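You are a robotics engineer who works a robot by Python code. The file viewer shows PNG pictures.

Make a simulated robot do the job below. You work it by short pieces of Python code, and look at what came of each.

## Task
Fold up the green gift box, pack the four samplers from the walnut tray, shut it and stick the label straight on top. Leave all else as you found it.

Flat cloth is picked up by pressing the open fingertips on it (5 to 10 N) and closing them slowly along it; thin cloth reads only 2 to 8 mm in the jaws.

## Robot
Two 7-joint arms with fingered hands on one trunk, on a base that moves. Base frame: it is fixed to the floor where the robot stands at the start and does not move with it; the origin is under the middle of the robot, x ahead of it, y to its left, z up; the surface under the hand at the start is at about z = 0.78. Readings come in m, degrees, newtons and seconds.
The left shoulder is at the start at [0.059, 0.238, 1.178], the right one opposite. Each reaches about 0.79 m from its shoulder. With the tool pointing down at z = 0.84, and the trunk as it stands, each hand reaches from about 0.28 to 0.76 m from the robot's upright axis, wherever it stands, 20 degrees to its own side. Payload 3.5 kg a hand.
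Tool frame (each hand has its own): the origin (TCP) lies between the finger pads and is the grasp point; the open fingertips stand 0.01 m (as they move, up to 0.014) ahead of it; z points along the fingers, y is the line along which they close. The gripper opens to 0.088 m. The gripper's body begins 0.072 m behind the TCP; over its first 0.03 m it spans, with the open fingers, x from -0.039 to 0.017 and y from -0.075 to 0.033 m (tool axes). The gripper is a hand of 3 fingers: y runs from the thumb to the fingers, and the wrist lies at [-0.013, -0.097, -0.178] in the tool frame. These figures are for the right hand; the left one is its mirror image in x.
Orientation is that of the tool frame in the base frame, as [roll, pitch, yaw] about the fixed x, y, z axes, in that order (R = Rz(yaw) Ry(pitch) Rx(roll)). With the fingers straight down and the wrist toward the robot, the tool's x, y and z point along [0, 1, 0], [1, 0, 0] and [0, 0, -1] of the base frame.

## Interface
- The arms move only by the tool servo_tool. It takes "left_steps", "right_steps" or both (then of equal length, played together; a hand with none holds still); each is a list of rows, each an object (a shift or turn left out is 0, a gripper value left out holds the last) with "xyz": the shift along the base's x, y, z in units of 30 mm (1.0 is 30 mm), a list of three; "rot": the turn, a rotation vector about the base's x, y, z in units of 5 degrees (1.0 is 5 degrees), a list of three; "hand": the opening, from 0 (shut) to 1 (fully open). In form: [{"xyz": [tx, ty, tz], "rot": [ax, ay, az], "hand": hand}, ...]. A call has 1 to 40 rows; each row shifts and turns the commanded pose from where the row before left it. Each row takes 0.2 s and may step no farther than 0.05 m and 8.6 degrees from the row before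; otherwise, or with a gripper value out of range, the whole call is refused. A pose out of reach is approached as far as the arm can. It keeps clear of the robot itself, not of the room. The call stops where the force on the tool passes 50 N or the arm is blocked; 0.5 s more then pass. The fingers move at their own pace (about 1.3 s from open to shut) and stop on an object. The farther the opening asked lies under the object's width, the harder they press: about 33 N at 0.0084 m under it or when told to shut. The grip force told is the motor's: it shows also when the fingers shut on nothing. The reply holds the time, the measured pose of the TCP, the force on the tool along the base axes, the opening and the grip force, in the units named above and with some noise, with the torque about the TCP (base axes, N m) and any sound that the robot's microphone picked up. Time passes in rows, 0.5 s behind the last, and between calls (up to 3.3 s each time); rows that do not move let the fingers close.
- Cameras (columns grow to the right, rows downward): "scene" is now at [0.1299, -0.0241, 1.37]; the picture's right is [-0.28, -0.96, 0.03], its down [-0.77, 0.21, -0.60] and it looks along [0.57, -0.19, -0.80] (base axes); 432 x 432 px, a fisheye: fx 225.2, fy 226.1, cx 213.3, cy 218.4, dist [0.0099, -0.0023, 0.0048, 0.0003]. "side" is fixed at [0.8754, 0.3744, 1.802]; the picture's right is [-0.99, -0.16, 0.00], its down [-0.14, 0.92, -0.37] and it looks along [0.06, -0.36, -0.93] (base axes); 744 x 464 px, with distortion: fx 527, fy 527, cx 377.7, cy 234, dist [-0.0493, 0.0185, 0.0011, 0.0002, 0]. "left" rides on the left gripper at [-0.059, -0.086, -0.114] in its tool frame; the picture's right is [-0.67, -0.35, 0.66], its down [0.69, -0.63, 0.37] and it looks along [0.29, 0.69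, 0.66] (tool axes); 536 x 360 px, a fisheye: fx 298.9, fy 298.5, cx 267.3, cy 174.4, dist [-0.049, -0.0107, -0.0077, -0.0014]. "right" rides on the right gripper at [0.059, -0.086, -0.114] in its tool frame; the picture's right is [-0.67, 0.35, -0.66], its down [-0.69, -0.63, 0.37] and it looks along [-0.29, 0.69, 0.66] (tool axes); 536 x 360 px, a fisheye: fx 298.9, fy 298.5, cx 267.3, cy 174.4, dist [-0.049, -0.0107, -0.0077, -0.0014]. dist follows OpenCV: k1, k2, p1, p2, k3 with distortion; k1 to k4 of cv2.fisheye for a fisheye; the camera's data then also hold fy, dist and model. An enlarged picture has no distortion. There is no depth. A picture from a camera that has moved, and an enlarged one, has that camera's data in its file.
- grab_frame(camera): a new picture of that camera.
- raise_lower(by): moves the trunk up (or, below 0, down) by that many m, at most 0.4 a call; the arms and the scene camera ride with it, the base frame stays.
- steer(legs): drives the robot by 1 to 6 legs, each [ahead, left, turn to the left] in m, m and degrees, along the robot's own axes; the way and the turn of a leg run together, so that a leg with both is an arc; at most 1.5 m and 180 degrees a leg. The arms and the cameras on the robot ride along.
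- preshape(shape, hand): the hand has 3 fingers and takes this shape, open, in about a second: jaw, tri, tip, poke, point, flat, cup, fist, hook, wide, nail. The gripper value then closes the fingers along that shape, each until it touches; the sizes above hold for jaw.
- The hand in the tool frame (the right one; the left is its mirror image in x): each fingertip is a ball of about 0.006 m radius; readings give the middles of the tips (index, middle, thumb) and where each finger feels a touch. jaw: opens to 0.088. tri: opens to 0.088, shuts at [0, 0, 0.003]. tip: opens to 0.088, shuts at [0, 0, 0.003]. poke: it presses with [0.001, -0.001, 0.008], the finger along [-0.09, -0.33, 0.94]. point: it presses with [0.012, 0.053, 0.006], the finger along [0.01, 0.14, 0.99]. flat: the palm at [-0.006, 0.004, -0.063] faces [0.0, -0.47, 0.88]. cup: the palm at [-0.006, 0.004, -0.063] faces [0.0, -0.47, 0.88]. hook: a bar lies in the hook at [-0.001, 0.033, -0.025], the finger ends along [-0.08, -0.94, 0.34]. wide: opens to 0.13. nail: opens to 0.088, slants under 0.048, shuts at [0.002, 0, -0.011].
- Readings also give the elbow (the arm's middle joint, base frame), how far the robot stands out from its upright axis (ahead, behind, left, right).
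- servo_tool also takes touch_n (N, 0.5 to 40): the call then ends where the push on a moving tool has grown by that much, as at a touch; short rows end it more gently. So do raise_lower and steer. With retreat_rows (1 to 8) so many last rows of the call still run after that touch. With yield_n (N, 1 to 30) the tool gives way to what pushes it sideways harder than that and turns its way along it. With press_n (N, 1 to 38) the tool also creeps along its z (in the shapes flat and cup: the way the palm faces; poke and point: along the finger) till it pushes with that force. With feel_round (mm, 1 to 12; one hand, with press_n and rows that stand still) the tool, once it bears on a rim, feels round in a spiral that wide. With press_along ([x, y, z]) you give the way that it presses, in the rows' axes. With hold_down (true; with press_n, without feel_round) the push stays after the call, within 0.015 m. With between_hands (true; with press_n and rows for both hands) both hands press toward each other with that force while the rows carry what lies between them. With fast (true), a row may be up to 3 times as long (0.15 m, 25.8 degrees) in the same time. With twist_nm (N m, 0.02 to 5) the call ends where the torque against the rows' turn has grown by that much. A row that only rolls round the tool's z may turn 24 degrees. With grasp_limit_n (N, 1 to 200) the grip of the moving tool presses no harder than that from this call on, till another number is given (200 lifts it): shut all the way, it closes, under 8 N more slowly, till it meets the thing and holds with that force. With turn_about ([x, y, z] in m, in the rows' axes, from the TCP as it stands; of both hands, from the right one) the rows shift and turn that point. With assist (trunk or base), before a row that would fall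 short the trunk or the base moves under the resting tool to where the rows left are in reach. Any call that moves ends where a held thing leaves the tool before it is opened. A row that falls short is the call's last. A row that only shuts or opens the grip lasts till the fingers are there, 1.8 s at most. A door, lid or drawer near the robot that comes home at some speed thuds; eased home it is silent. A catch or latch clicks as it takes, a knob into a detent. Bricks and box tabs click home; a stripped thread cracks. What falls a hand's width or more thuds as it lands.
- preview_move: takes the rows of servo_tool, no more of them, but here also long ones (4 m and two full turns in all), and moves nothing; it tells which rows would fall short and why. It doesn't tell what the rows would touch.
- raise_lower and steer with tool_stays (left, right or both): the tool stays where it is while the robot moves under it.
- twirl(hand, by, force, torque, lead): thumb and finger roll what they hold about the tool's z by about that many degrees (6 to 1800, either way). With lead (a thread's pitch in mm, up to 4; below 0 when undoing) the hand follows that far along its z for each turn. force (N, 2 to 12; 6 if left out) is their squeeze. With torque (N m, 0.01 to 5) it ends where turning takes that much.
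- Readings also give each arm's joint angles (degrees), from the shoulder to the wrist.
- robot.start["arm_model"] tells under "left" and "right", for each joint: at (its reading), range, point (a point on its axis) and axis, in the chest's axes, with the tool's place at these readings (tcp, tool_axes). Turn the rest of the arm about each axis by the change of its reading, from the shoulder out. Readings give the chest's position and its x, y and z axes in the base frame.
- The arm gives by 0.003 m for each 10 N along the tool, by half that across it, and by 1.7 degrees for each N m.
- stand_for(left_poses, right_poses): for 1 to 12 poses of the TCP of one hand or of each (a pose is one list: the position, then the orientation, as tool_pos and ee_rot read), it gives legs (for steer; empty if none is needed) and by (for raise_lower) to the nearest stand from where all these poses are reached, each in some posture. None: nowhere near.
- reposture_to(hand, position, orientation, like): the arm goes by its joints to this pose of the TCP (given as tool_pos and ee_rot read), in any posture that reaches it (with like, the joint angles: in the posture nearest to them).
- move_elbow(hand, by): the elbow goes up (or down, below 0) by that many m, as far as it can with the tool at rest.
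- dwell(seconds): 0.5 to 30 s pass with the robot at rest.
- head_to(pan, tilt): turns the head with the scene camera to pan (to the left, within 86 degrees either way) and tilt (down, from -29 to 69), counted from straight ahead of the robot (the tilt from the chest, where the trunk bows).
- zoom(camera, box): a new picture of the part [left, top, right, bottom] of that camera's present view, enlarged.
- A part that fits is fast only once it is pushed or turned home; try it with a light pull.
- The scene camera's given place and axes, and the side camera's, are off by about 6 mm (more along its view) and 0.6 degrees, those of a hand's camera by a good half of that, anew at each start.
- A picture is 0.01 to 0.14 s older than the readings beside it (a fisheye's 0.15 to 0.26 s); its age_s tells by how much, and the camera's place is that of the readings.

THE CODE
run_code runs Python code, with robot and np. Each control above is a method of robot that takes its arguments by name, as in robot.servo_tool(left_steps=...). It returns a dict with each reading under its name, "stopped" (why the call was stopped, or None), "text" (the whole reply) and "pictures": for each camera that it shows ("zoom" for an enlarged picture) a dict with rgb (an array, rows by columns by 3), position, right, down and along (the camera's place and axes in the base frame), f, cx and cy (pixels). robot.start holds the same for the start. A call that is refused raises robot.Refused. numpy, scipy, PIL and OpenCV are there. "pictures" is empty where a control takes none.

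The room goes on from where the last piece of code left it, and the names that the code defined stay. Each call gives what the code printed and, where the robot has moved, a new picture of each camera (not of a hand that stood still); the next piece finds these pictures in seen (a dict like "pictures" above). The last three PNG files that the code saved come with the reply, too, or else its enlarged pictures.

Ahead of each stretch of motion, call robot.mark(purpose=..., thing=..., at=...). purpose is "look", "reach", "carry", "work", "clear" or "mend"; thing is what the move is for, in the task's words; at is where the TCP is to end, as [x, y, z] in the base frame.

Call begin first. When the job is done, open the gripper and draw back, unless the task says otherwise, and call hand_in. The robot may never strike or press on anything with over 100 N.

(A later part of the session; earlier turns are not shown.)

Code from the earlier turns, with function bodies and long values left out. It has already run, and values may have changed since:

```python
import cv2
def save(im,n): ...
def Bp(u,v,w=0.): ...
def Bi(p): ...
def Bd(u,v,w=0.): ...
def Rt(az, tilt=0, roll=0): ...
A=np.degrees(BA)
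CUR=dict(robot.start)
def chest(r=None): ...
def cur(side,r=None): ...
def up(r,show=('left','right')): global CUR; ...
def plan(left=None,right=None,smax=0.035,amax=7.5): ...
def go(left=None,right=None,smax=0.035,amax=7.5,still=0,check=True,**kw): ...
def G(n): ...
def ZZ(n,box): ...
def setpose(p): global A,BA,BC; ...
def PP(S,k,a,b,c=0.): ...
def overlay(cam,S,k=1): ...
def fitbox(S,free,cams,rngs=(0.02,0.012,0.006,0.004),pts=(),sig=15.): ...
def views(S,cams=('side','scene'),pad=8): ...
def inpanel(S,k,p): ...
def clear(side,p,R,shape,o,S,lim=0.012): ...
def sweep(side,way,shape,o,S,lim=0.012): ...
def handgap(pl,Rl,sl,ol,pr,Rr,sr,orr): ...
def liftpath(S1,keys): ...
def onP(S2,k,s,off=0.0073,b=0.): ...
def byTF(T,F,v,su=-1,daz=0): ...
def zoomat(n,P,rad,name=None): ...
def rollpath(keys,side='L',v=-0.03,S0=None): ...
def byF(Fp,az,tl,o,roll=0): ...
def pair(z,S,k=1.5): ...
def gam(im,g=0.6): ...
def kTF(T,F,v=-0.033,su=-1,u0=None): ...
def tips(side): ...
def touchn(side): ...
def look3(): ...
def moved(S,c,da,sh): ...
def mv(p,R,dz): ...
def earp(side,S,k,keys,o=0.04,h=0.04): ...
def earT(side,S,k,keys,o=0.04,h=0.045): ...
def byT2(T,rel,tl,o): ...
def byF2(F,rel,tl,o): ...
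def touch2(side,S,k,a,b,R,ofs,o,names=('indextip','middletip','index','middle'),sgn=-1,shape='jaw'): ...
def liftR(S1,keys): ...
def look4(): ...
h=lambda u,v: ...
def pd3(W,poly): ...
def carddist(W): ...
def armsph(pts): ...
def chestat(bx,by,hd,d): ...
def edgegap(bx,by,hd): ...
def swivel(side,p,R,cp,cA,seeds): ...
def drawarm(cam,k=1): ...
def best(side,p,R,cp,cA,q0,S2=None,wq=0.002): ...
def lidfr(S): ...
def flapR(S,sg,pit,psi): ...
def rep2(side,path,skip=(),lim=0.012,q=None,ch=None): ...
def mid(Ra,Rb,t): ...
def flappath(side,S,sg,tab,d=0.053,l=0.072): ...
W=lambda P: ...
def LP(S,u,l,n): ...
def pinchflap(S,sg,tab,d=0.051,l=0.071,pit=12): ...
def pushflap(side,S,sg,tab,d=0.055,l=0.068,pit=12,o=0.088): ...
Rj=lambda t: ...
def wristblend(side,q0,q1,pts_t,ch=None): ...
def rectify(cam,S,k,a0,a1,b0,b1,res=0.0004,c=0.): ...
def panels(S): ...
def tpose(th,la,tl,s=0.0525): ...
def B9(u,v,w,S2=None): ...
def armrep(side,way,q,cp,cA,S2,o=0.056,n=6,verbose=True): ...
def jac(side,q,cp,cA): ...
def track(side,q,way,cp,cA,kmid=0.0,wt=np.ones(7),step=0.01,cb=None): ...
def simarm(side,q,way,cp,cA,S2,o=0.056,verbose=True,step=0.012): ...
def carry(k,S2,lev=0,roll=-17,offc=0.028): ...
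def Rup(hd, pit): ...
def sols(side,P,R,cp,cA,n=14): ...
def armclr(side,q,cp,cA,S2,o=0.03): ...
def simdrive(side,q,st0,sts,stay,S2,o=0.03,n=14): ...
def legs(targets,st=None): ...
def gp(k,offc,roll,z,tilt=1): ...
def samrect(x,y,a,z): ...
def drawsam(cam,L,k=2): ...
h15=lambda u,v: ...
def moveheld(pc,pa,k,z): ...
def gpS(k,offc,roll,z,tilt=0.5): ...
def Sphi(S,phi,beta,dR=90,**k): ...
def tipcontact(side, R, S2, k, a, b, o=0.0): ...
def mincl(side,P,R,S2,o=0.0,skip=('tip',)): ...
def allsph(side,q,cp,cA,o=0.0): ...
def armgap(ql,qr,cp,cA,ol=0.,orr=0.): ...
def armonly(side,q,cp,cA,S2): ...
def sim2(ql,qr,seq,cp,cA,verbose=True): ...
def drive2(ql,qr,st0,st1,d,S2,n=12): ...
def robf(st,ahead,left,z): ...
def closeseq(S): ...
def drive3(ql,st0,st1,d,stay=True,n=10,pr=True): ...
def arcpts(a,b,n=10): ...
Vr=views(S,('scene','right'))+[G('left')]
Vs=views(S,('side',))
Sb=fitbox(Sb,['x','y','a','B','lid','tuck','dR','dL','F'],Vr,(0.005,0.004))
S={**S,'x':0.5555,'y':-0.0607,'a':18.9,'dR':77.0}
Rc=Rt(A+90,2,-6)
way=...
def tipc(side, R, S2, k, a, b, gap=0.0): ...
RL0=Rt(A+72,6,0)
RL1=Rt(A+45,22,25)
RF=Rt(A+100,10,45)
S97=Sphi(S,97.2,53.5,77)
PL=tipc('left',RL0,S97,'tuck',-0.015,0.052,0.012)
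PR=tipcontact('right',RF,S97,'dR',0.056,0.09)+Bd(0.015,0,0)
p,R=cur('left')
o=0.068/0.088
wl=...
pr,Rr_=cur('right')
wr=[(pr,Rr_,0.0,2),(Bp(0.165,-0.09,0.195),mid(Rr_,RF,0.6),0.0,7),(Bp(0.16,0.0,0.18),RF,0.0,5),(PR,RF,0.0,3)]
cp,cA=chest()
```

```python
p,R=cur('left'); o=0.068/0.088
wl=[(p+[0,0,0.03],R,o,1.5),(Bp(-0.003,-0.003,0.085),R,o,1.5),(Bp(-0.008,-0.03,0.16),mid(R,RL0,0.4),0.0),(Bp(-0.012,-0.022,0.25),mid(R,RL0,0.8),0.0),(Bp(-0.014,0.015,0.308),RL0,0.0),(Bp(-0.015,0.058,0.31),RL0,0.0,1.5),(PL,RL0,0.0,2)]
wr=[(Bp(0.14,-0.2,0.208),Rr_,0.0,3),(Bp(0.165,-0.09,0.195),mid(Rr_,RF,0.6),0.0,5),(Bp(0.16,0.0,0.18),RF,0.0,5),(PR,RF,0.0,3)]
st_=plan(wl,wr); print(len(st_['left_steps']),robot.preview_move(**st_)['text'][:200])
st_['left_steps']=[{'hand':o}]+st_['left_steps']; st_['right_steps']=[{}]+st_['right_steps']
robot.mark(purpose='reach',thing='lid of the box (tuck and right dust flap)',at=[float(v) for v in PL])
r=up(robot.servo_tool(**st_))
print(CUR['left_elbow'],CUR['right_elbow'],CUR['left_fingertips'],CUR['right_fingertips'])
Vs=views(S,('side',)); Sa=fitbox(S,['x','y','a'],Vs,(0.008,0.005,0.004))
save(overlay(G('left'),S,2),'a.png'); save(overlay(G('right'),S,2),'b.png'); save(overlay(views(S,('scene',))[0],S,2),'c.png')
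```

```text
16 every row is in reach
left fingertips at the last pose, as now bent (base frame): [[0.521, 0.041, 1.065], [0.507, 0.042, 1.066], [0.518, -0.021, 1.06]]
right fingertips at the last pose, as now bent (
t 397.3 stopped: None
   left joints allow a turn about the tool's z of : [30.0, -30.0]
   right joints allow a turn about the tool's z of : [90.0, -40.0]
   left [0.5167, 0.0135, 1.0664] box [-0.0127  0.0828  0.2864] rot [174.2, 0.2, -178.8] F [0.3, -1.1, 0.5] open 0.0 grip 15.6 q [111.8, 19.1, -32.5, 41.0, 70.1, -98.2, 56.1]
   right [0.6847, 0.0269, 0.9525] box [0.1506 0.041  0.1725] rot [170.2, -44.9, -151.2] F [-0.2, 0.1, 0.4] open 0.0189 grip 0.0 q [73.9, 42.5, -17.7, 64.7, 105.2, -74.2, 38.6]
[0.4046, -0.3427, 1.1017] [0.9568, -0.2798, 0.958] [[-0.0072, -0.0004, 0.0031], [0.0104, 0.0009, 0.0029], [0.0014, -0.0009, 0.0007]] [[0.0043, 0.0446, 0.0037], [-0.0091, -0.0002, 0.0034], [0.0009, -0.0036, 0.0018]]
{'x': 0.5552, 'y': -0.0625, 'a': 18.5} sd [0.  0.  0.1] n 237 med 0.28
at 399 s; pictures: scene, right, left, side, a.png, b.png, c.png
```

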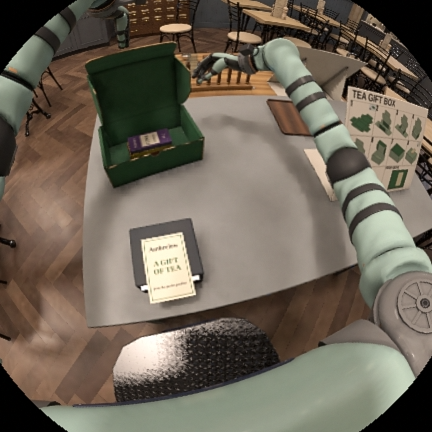

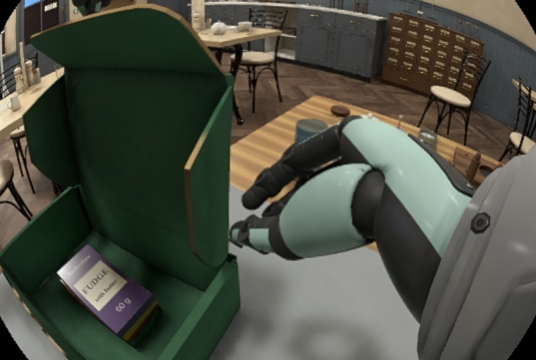

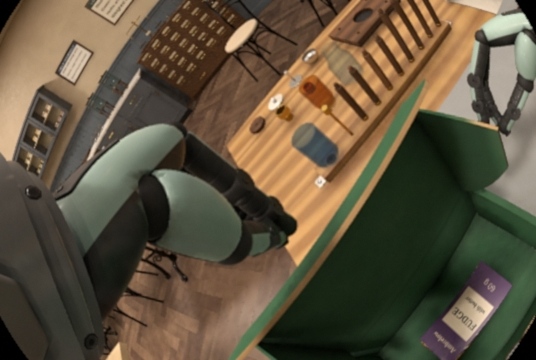

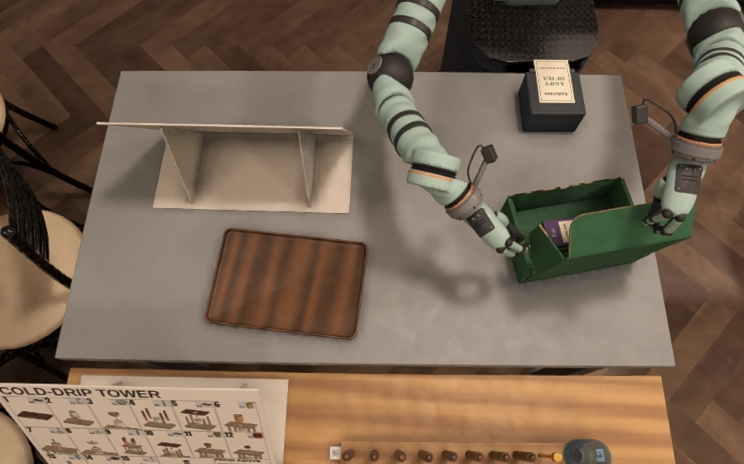

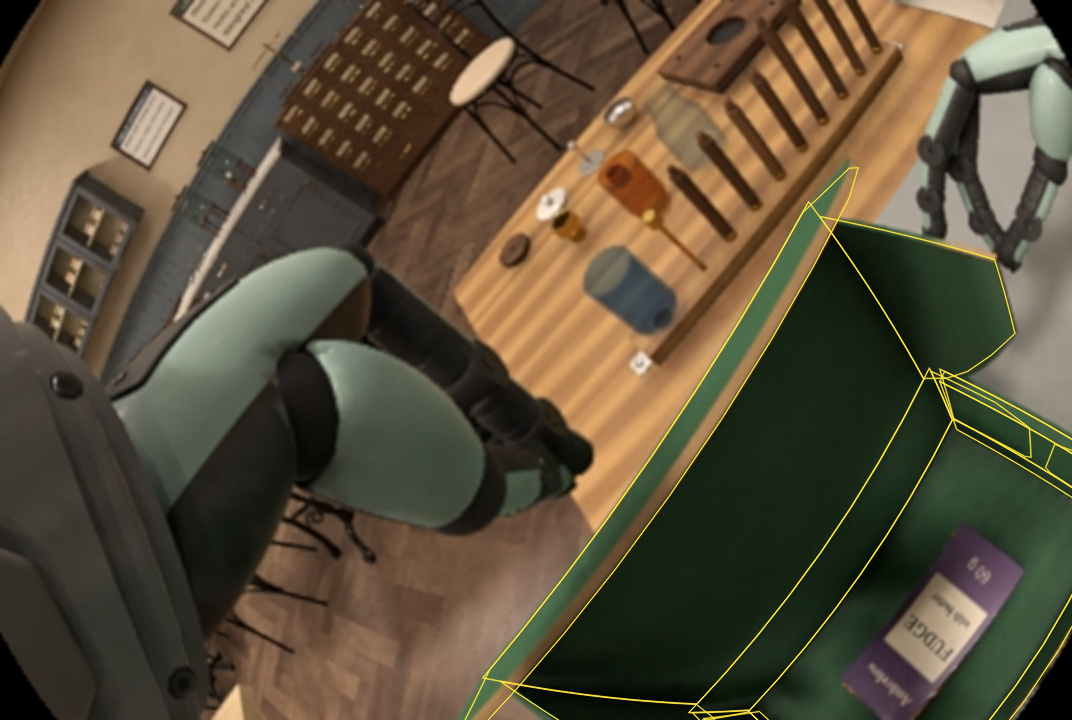

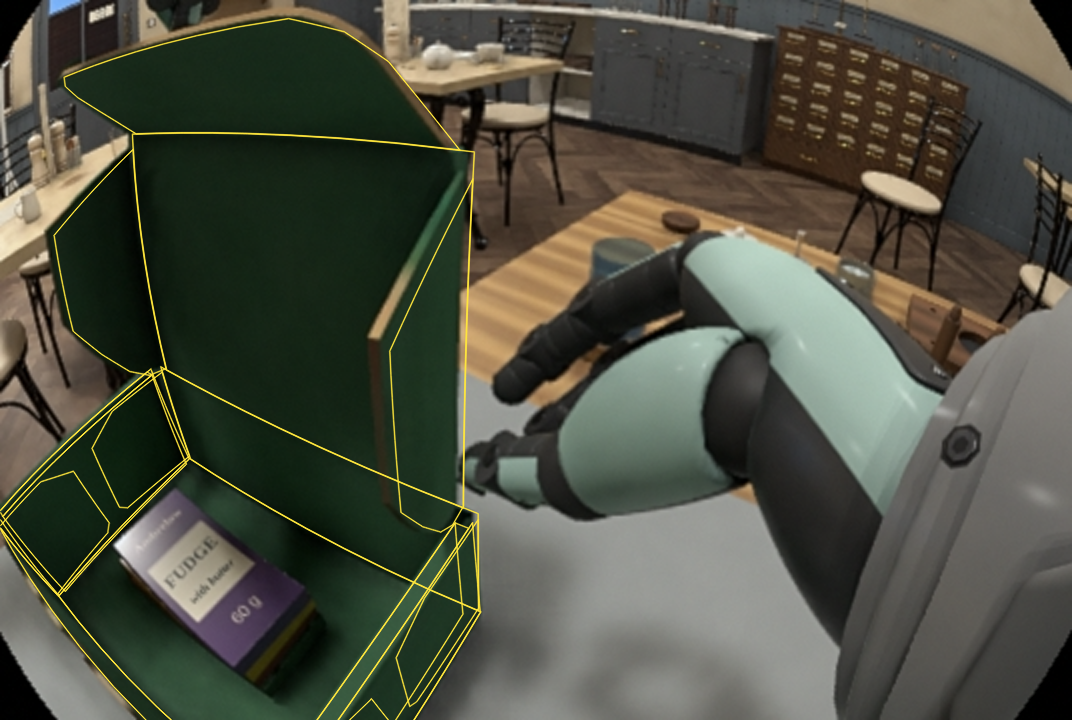

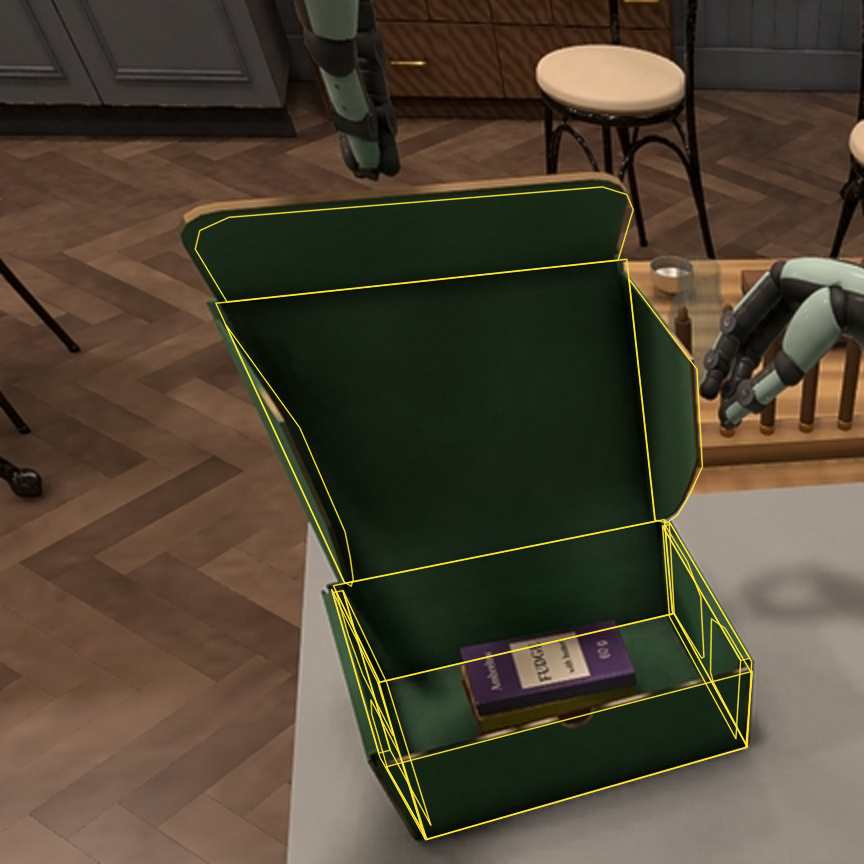

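```python
cR=G('right'); cL=G('left'); zR=ZZ('right',[0,0,260,360]); zL=ZZ('left',[240,40,536,360])
for V in([cR],[cL],[cR,cL]):
    Sb=fitbox(S,['x','y','a','lid','tuck','dR'],V,(0.006,0.004,0.003))
save(overlay(zR,Sb,2),'a.png'); save(overlay(zL,Sb,2),'b.png')
print(tips('right'),tips('left'))
for nm,pt in[('dR hinge',PP(Sb,'dR',0,0.09)),('dR edge',PP(Sb,'dR',0.069,0.09)),('tuck tip',PP(Sb,'tuck',0,0.072))]: print(nm,Bi(pt).round(4))
```

```text
{'x': 0.555, 'y': -0.0615, 'a': 18.4, 'lid': -0.4, 'tuck': 50.3, 'dR': 66.1} sd [ 0.   0.   0.2  0.2  0.4 18.5] n 217 med 0.59
{'x': 0.5571, 'y': -0.0596, 'a': 18.6, 'lid': -2.0, 'tuck': 50.1, 'dR': 80.2} sd [0.  0.  0.1 0.4 0.6 0.5] n 143 med 0.17
{'x': 0.5538, 'y': -0.0616, 'a': 18.9, 'lid': -2.2, 'tuck': 52.4, 'dR': 76.3} sd [0.  0.  0.1 0.1 0.3 0.5] n 299 med 0.56
[[0.1427 0.0849 0.1783]
 [0.1545 0.0421 0.1637]
 [0.1489 0.0374 0.1714]] [[-0.0058  0.0805  0.2833]
 [-0.0222  0.0871  0.2836]
 [-0.0143  0.0824  0.2856]]
dR hinge [0.1083 0.096  0.1683]
dR edge [0.1247 0.0295 0.1767]
tuck tip [-0.002   0.0526  0.2796]
at 399 s; pictures: a.png, b.png
```

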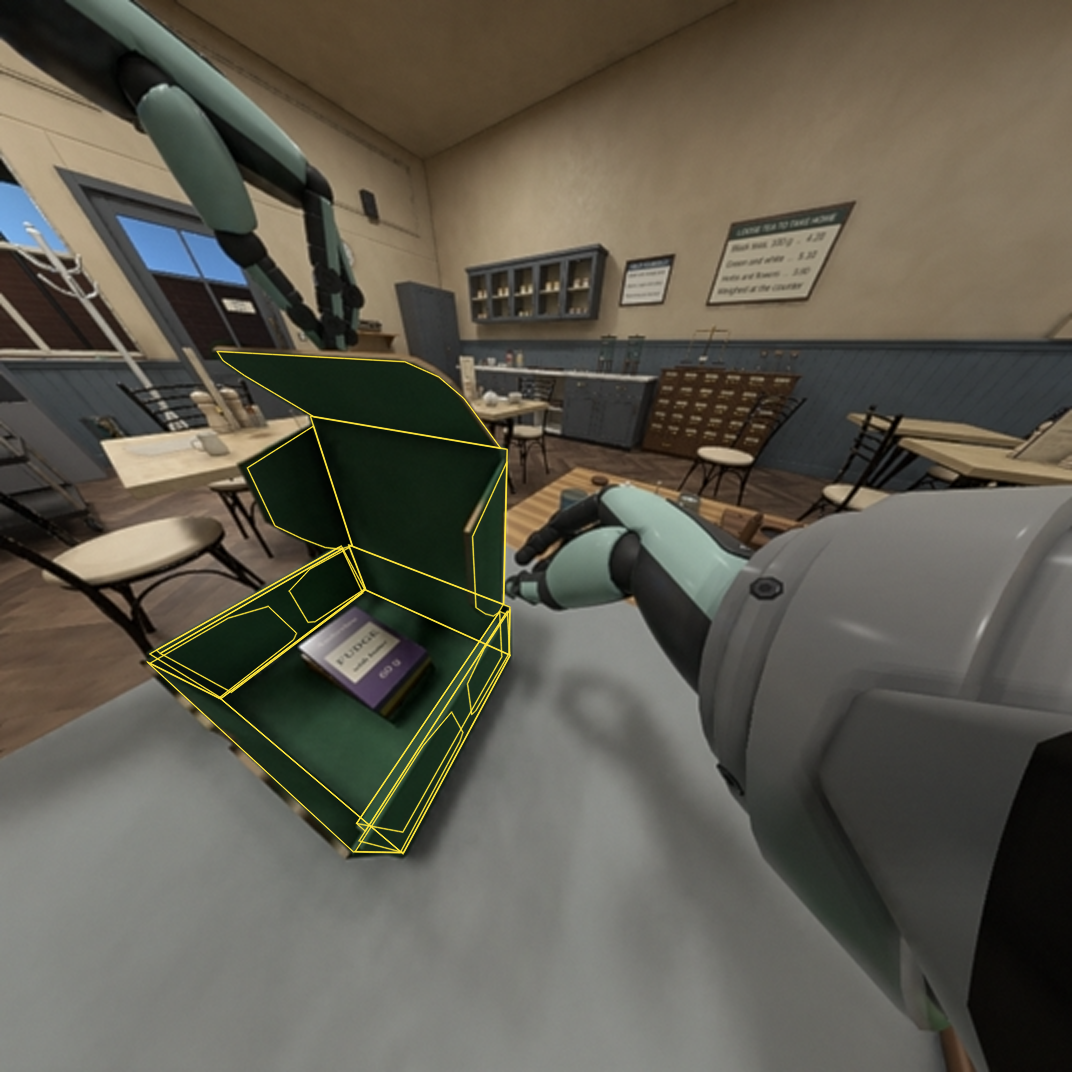

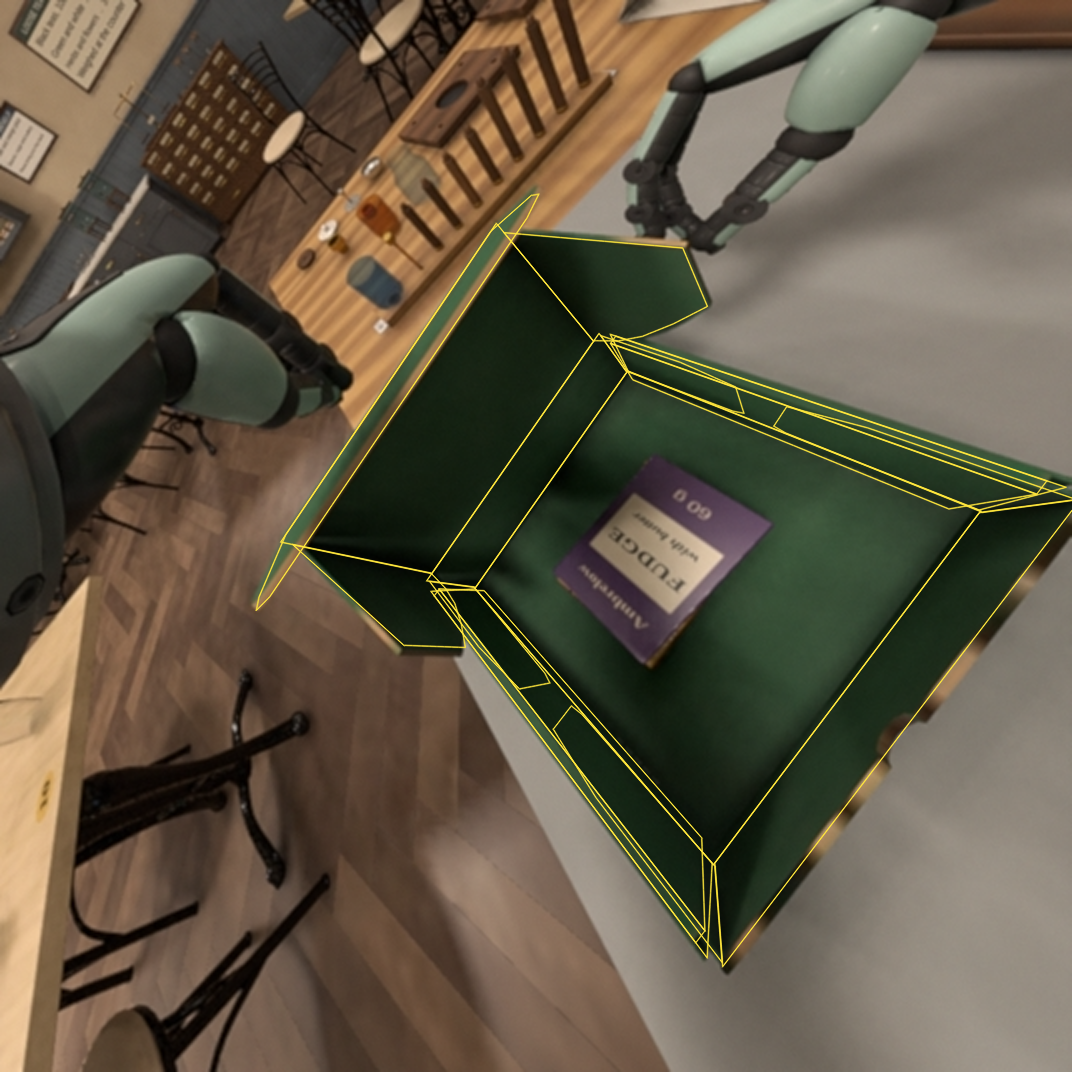

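```python
def tipc(side,R,S2,k,a,b,gap=0.0,idx=(0,1,2)):
    M=panels(S2)[k][0]; n=-M[:3,2]; C=PP(S2,k,a,b,-0.00125)
    W_=np.array(CUR[side+'_fingertips'])[list(idx)]@R.T; c=W_.mean(0); c=c-n*(c@n-(W_@n).min())
    return C+n*(0.0062+gap)-c
S={**S,'x':0.5548,'y':-0.0612,'a':18.8}; setpose([S['x'],S['y'],np.radians(S['a'])])
RF=Rt(A+100,10,45); wl=[];wr=[]
for phi,be,dR,gl,gr,t,n in[(97.2,52,78,0.002,0.004,0,3),(95,53,94,0,0,0.03,4),(86,56,94,0,0,0.12,3),(75,59,93,0,0,0.25,3)]:
    S2=Sphi(S,phi,be,dR); RL=mid(RL0,RL1,t)
    wl.append((tipc('left',RL,S2,'tuck',-0.012,0.052,gl),RL,None,n)); wr.append((tipc('right',RF,S2,'dR',0.055,0.09,gr,(0,)),RF,None,n))
    print(Bi(wl[-1][0]).round(4),Bi(wr[-1][0]).round(4),{a+'/'+b:round(v*1000) for (a,b),v in clear('right',wr[-1][0],RF,'jaw',0.0,S2,0.02).items()})
robot.mark(purpose='work',thing='lid of the box (dust flaps in)',at=[float(v) for v in wl[-1][0]])
r=go(left=wl,right=wr,still=2)
print(r.get('left_touch'),r.get('right_touch'),CUR['right_fingertips'])
S2=Sphi(S,75,59,92); Vs=views(S2,('side',)); Sa=fitbox(S2,['x','y','a','lid','tuck'],Vs,(0.012,0.008,0.005,0.004))
save(overlay(Vs[0],Sa,1),'a.png'); save(cv2.resize(G('right')['rgb'],None,fx=2,fy=2,interpolation=cv2.INTER_CUBIC),'b.png'); save(views(S2,('scene',))[0]['rgb'],'c.png')
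```

```text
[-0.0106  0.0752  0.2765] [0.1408 0.0013 0.1688] {'index/dR': 18, 'indextip/dR': 16, 'middletip/dR': 20}
[-0.0106  0.0656  0.274 ] [ 0.1218 -0.0063  0.1675] {'index/dR': 19, 'indextip/dR': 19}
[-0.0106  0.0336  0.2666] [ 0.1218 -0.0205  0.159 ] {'index/dR': 18, 'indextip/dR': 19}
[-0.0106 -0.0024  0.251 ] [ 0.1227 -0.0357  0.1457] {'index/dR': 16, 'indextip/dR': 18}
t 403.4 stopped: None
   left_mean force : [-0.44, 0.63, 0.69]
   right_mean force : [0.0, -0.04, 0.05]
   left joints allow a turn about the tool's z of : [90.0, -70.0]
   right joints allow a turn about the tool's z of : [120.0, -90.0]
   left [0.545, -0.0676, 1.0289] box [-0.0113 -0.0029  0.2489] rot [168.8, -5.6, 173.4] F [-0.2, -0.5, 1.7] open 0.0 grip 10.8 q [95.5, 25.8, -34.0, 83.7, 74.2, -114.7, 73.5]
   right [0.6804, -0.0551, 0.927] box [ 0.1209 -0.0347  0.147 ] rot [169.3, -45.2, -150.8] F [0.3, 0.0, 0.3] open 0.0 grip 15.1 q [58.8, 47.9, -16.7, 92.2, 98.1, -69.0, 53.0]
None None [[0.0057, 0.0058, 0.0023], [-0.0077, 0.0009, 0.0031], [0.0003, 0.0007, 0.0018]]
{'x': 0.5551, 'y': -0.0628, 'a': 18.6, 'lid': 18.5, 'tuck': 53.3} sd [0.  0.  0.1 0.1 1. ] n 244 med 0.48
at 404 s; pictures: scene, right, left, side, a.png, b.png, c.png
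```

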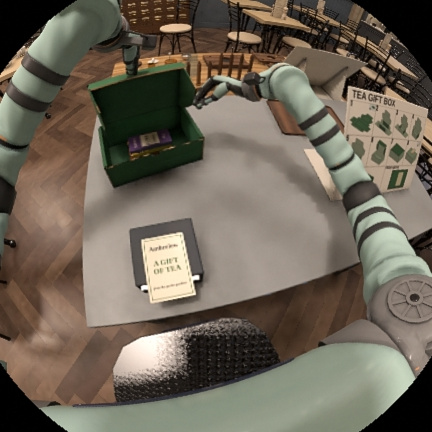

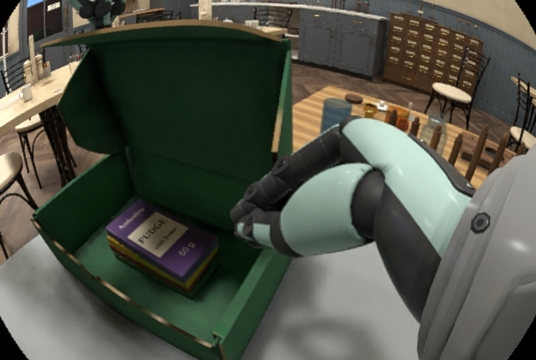

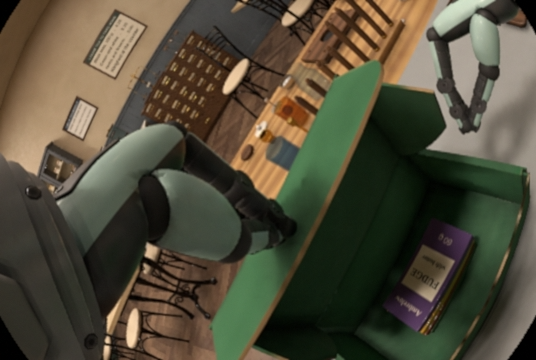

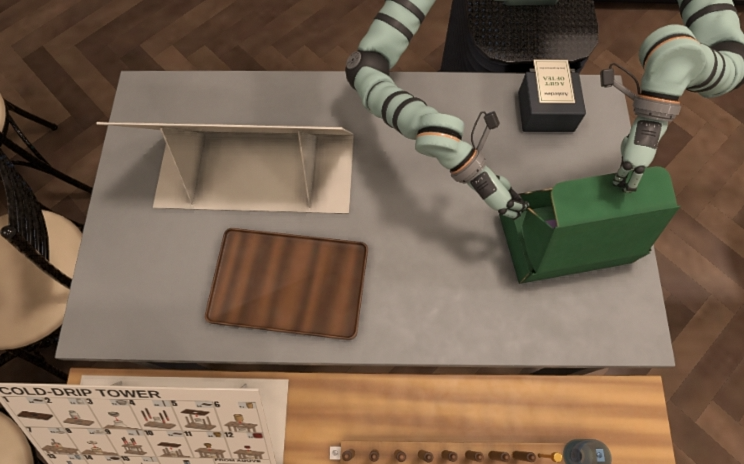

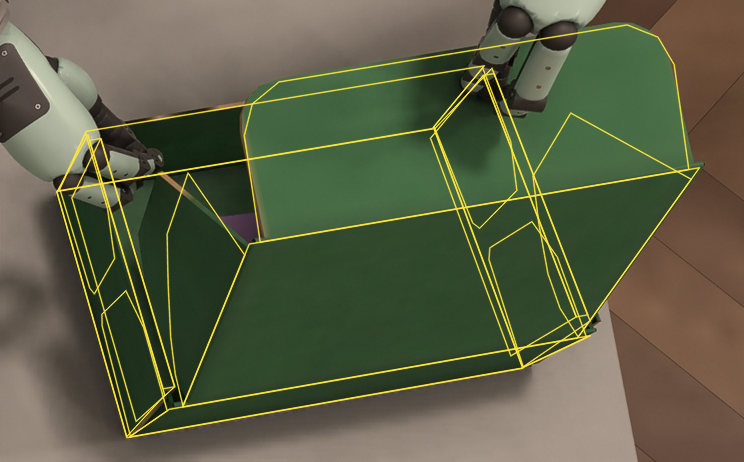

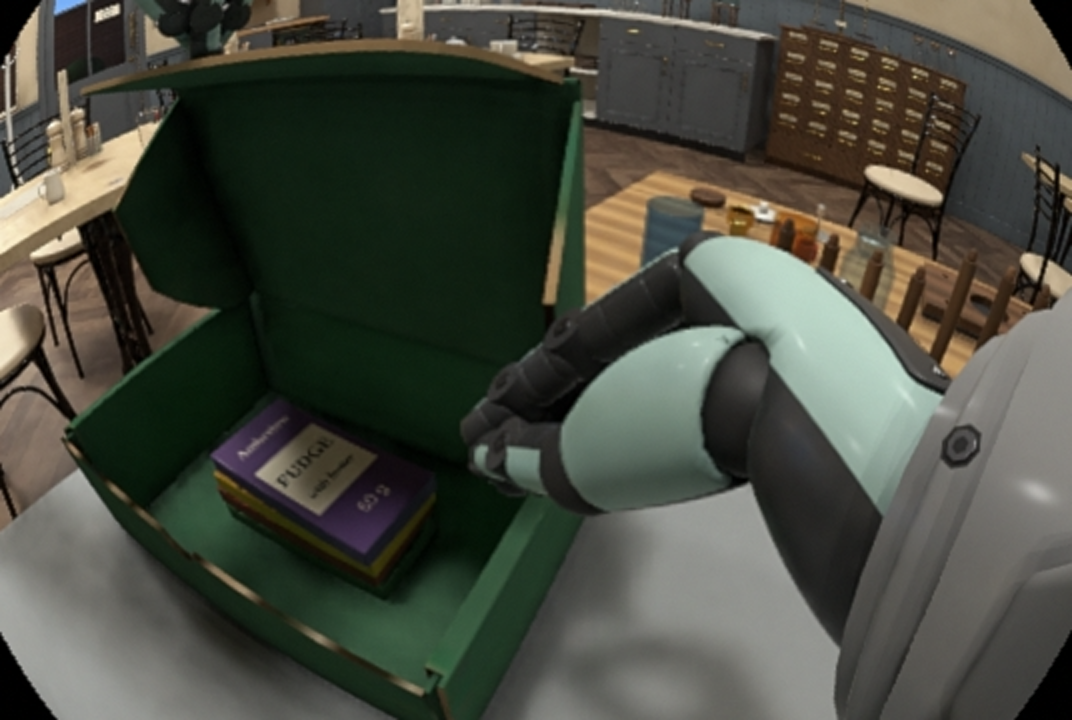

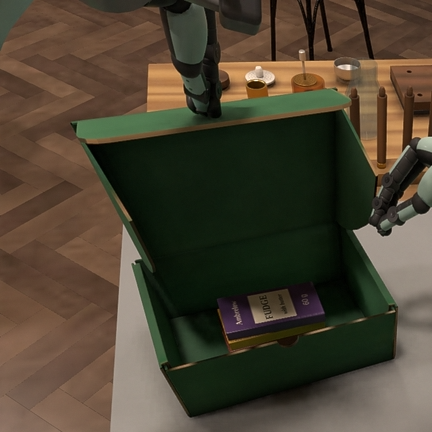

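```python
S2={**S,'lid':18.5,'tuck':53.3,'dR':80}
cL=G('left'); cR=G('right'); Sb=fitbox(S2,['x','y','a','lid','tuck','dR','dL'],[cL,cR]+views(S2,('side',)),(0.008,0.005,0.004))
c_=Bp(0.112,0.06,0.085)
a1=zoomat('left',c_,0.05); a2=zoomat('scene',c_,0.05); a3=zoomat('side',c_,0.05)
save(cv2.resize(gam(a1['rgb'],0.55),None,fx=1.6,fy=1.6,interpolation=cv2.INTER_CUBIC),'a.png'); save(cv2.resize(gam(a2['rgb'],0.55),None,fx=2,fy=2,interpolation=cv2.INTER_CUBIC),'b.png'); save(gam(a3['rgb'],0.55),'c.png')
```

```text
{'x': 0.5555, 'y': -0.0625, 'a': 18.7, 'lid': 18.4, 'tuck': 58.1, 'dR': 77.1, 'dL': 97.9} sd [0.  0.  0.1 0.1 1.  0.5 0.7] n 600 med 0.52
at 404 s; pictures: a.png, b.png, c.png
```

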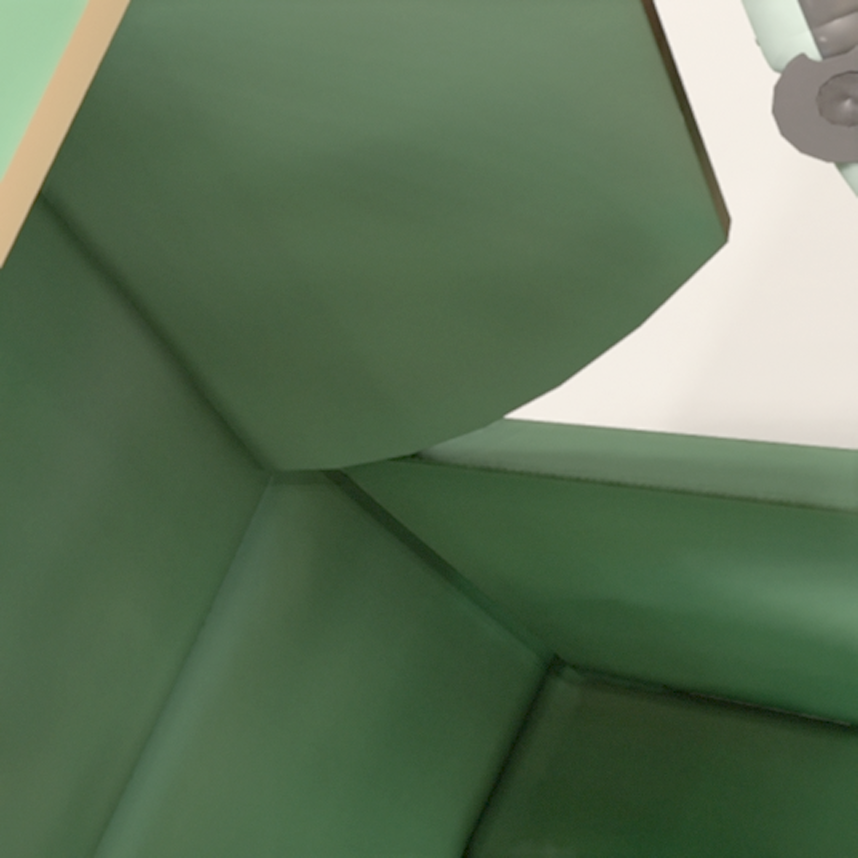

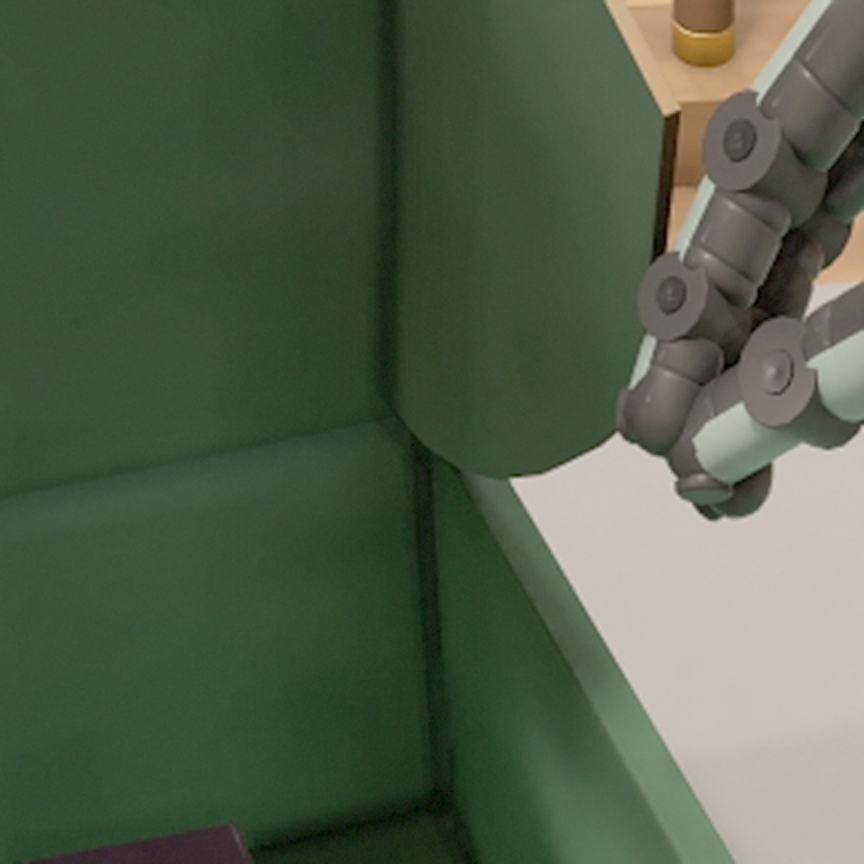

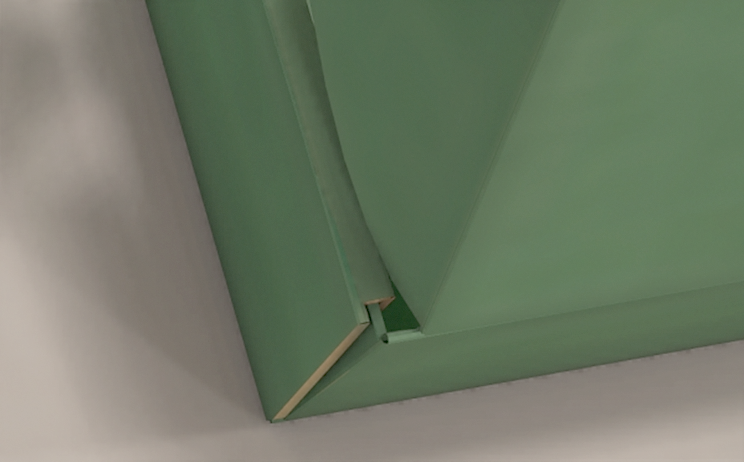

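```python
S={**S,'x':0.5552,'y':-0.0618,'a':18.7}; setpose([S['x'],S['y'],np.radians(S['a'])])
pl,Rl=cur('left'); pr,Rr_=cur('right'); print(inpanel(Sb,'tuck',pl))
S2=Sphi(S,76.5,57,77); P0=tipc('right',RF,S2,'dR',0.053,0.092,0.005,(0,))
wl=[(pl,Rl,None,1.5),(pl,Rl,None,2),(pl,Rl,None,3)]; wr=[(Bp(0.139,-0.022,0.149),RF,None,1.5),(P0,RF,None,2),(tipc('right',RF,Sphi(S,76.5,57,92),'dR',0.053,0.092,0,(0,)),RF,None,3)]
for phi,be,dR,t,n in[(66,61,92,0.42,3),(56,65,92,0.6,3)]:
    S2=Sphi(S,phi,be,dR); RL=mid(RL0,RL1,t)
    wl.append((tipc('left',RL,S2,'tuck',-0.012,0.052,0),RL,None,n)); wr.append((tipc('right',RF,S2,'dR',0.051,0.095,0,(0,)),RF,None,n))
for a_,b_ in zip(wl,wr): print(Bi(a_[0]).round(4),Bi(b_[0]).round(4))
sweep('right',wr[:2],'jaw',0.0,Sphi(S,76.5,57,77),0.02)
print({a+'/'+b:round(v*1000) for (a,b),v in clear('right',wr[-1][0],RF,'jaw',0.0,S2,0.03).items()},handgap(*wl[-1][:2],'jaw',0,*wr[-1][:2],'jaw',0))
r=go(left=wl,right=wr,still=2)
print(r.get('left_touch'),r.get('right_touch'),CUR['right_fingertips'])
Vs=views(S2,('side',)); Sa=fitbox(S2,['x','y','a','lid','tuck','dR'],Vs+[G('left'),G('right')],(0.012,0.008,0.005,0.004))
save(overlay(Vs[0],Sa,1),'a.png'); save(cv2.resize(gam(G('right')['rgb'],0.7),None,fx=2,fy=2,interpolation=cv2.INTER_CUBIC),'b.png'); save(cv2.resize(gam(views(S2,('scene',))[0]['rgb'],0.7),None,fx=2,fy=2,interpolation=cv2.INTER_CUBIC),'c.png')
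```

```text
[-0.01160732  0.05600958 -0.00553698]
[-0.0115 -0.0022  0.2489] [ 0.139 -0.022  0.149]
[-0.0115 -0.0022  0.2489] [0.1403 0.0108 0.1539]
[-0.0115 -0.0022  0.2489] [0.1218 0.0065 0.1529]
[-0.0103 -0.0305  0.2337] [ 0.1219 -0.0057  0.1418]
[-0.0106 -0.0557  0.2072] [ 0.1219 -0.0159  0.126 ]
right {'index/dR': (-3, np.float64(0.0)), 'indextip/dR': (0, np.float64(1.5)), 'middle/dR': (7, np.float64(0.0)), 'middletip/dR': (10, np.float64(1.5)), 'thumbtip/dR': (5, np.float64(1.8)), 'thumb/dR': (19, np.float64(2.0))}
{'index/lid': 21, 'index/dR': 10, 'indextip/dR': -1, 'middle/dR': 20, 'middletip/dR': 9, 'thumb/dR': 18, 'thumbtip/dR': 5, 'middletip/oR': 29, 'middletip/sR': 29} ('indextip', 'indextip', np.float64(0.134))
t 407.4 stopped: None
   left_mean force : [0.43, -0.1, 1.97]
   right_mean force : [0.15, -0.05, -0.09]
   left joints allow a turn about the tool's z of : [140.0, -50.0]
   right joints allow a turn about the tool's z of : [120.0, -80.0]
   left [0.5625, -0.1163, 0.989] box [-0.0106 -0.054   0.209 ] rot [163.2, -14.1, 164.2] F [-0.6, 0.3, 1.8] open 0.0 grip 15.6 q [86.6, 28.8, -38.5, 104.1, 68.4, -114.0, 71.9]
   right [0.6769, -0.0382, 0.9071] box [ 0.1228 -0.0167  0.1271] rot [170.6, -44.7, -151.3] F [-0.1, 0.6, -0.1] open 0.0 grip 15.2 q [60.1, 45.4, -18.2, 86.2, 98.0, -68.0, 48.0]
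None None [[0.0057, 0.0058, 0.0023], [-0.0077, 0.0009, 0.0031], [0.0003, 0.0007, 0.0018]]
{'x': 0.5563, 'y': -0.0616, 'a': 19.0, 'lid': 32.4, 'tuck': 62.8, 'dR': 86.7} sd [0.  0.  0.1 0.1 0.4 0.9] n 571 med 0.99
at 411 s; pictures: scene, right, left, side, a.png, b.png, c.png
```

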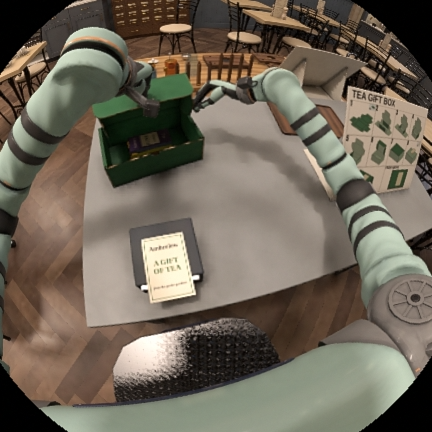

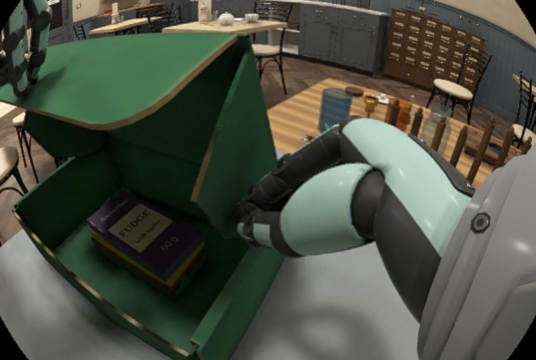

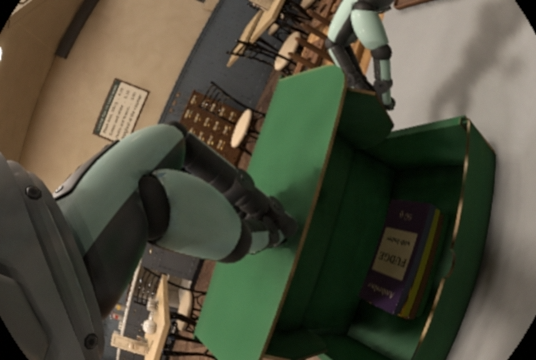

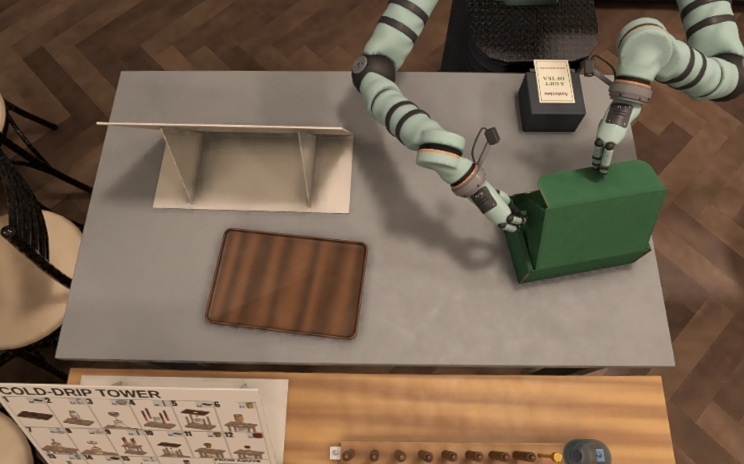

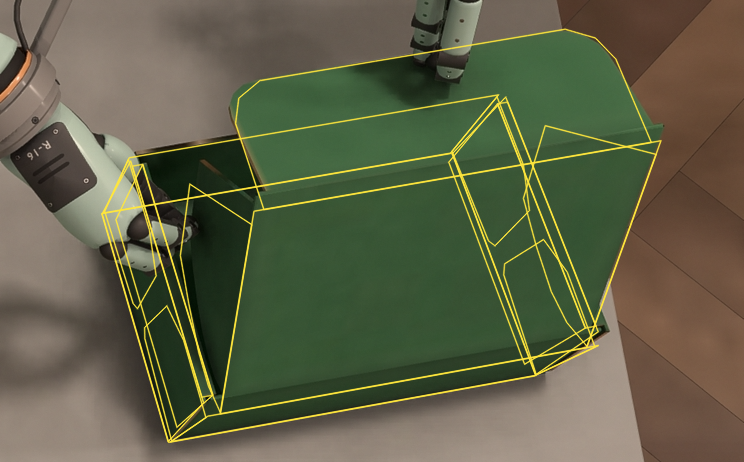

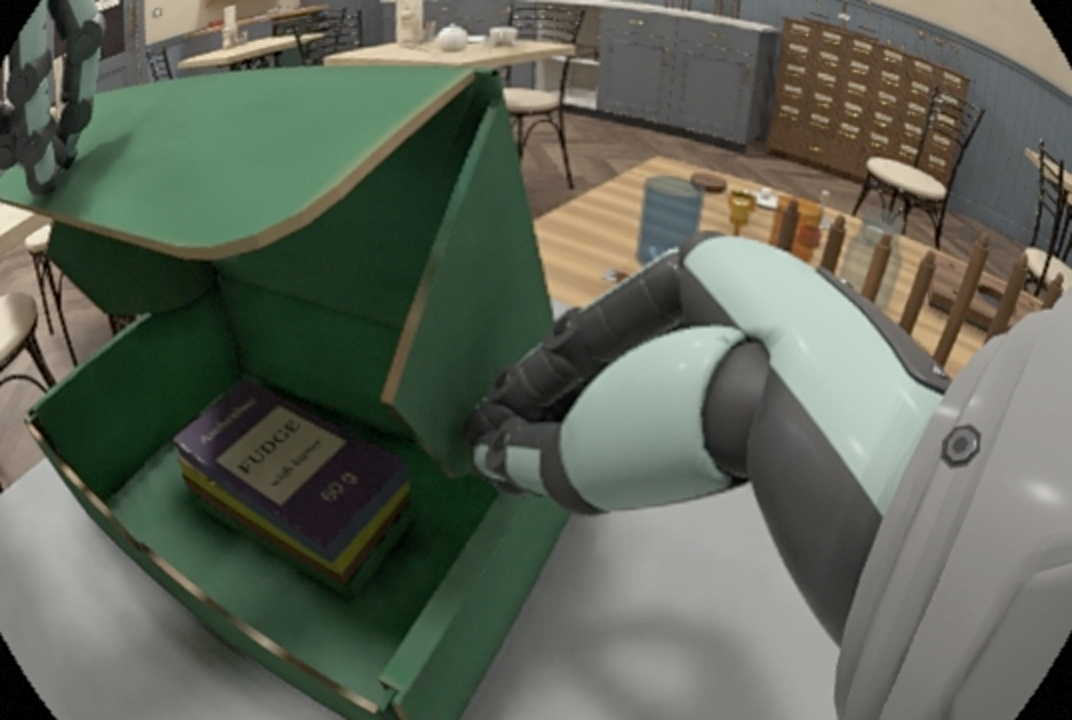

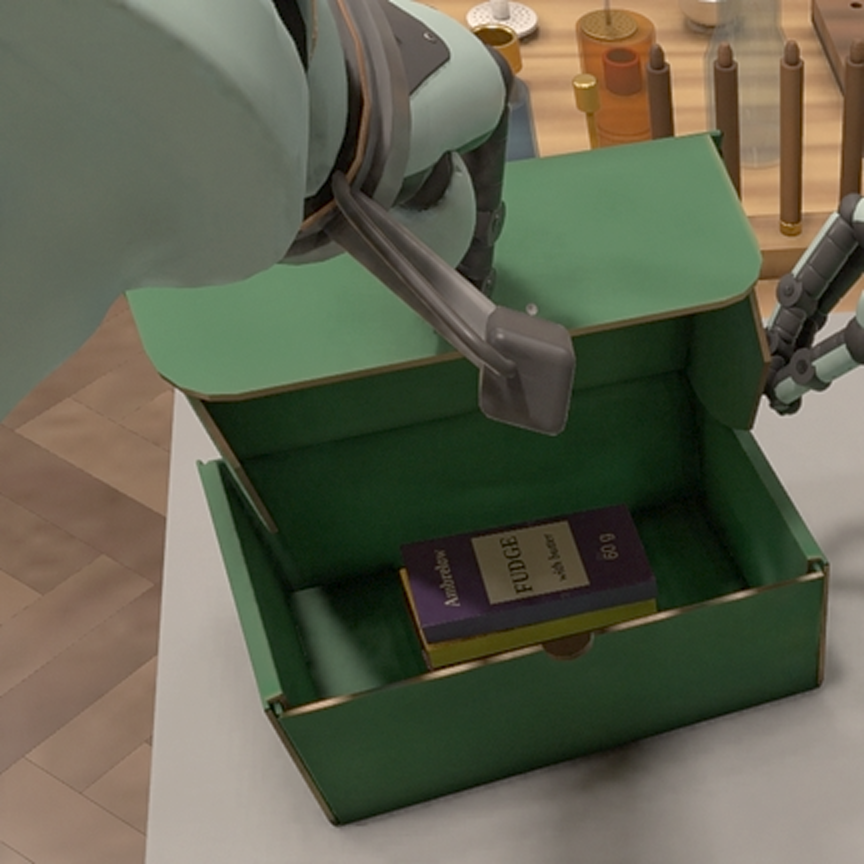

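```python
cL=G('left'); cR=G('right'); cS=views(S2,('scene',))[0]; cD=Vs[0]
S2=Sphi(S,57.5,63,92)
pts=[(cD,'lid',0.1103,0.151,(252,193)),(cD,'lid',-0.1103,0.151,(661,126)),(cD,'dR',0.069,0.116,(202,161)),(cR,'dR',0.069,0.116,h(389,402)),(cR,'dR',0.069,0.063,h(457,473)),(cR,'lid',0.1103,0.151,h(497,72))]
Sa=fitbox(S2,['x','y','a','B','lid','tuck','dR'],[cD,cL,cR],(0.004,0.003),pts=pts)
print('phi',180-Sa['B']-Sa['lid'],inpanel(Sa,'tuck',cur('left')[0]))
save(overlay(cD,Sa,1),'a.png'); save(overlay(cR,Sa,2),'b.png'); save(overlay(cL,Sa,2),'c.png')
```

```text
{'x': 0.555, 'y': -0.0614, 'a': 18.6, 'B': 89.7, 'lid': 28.0, 'tuck': 71.9, 'dR': 93.5} sd [0.  0.  0.1 0.3 0.4 0.4 0.3] n 513 med 0.78
phi 62.3103265952722 [-0.01036666  0.06245304 -0.00643416]
at 413 s; pictures: a.png, b.png, c.png
```

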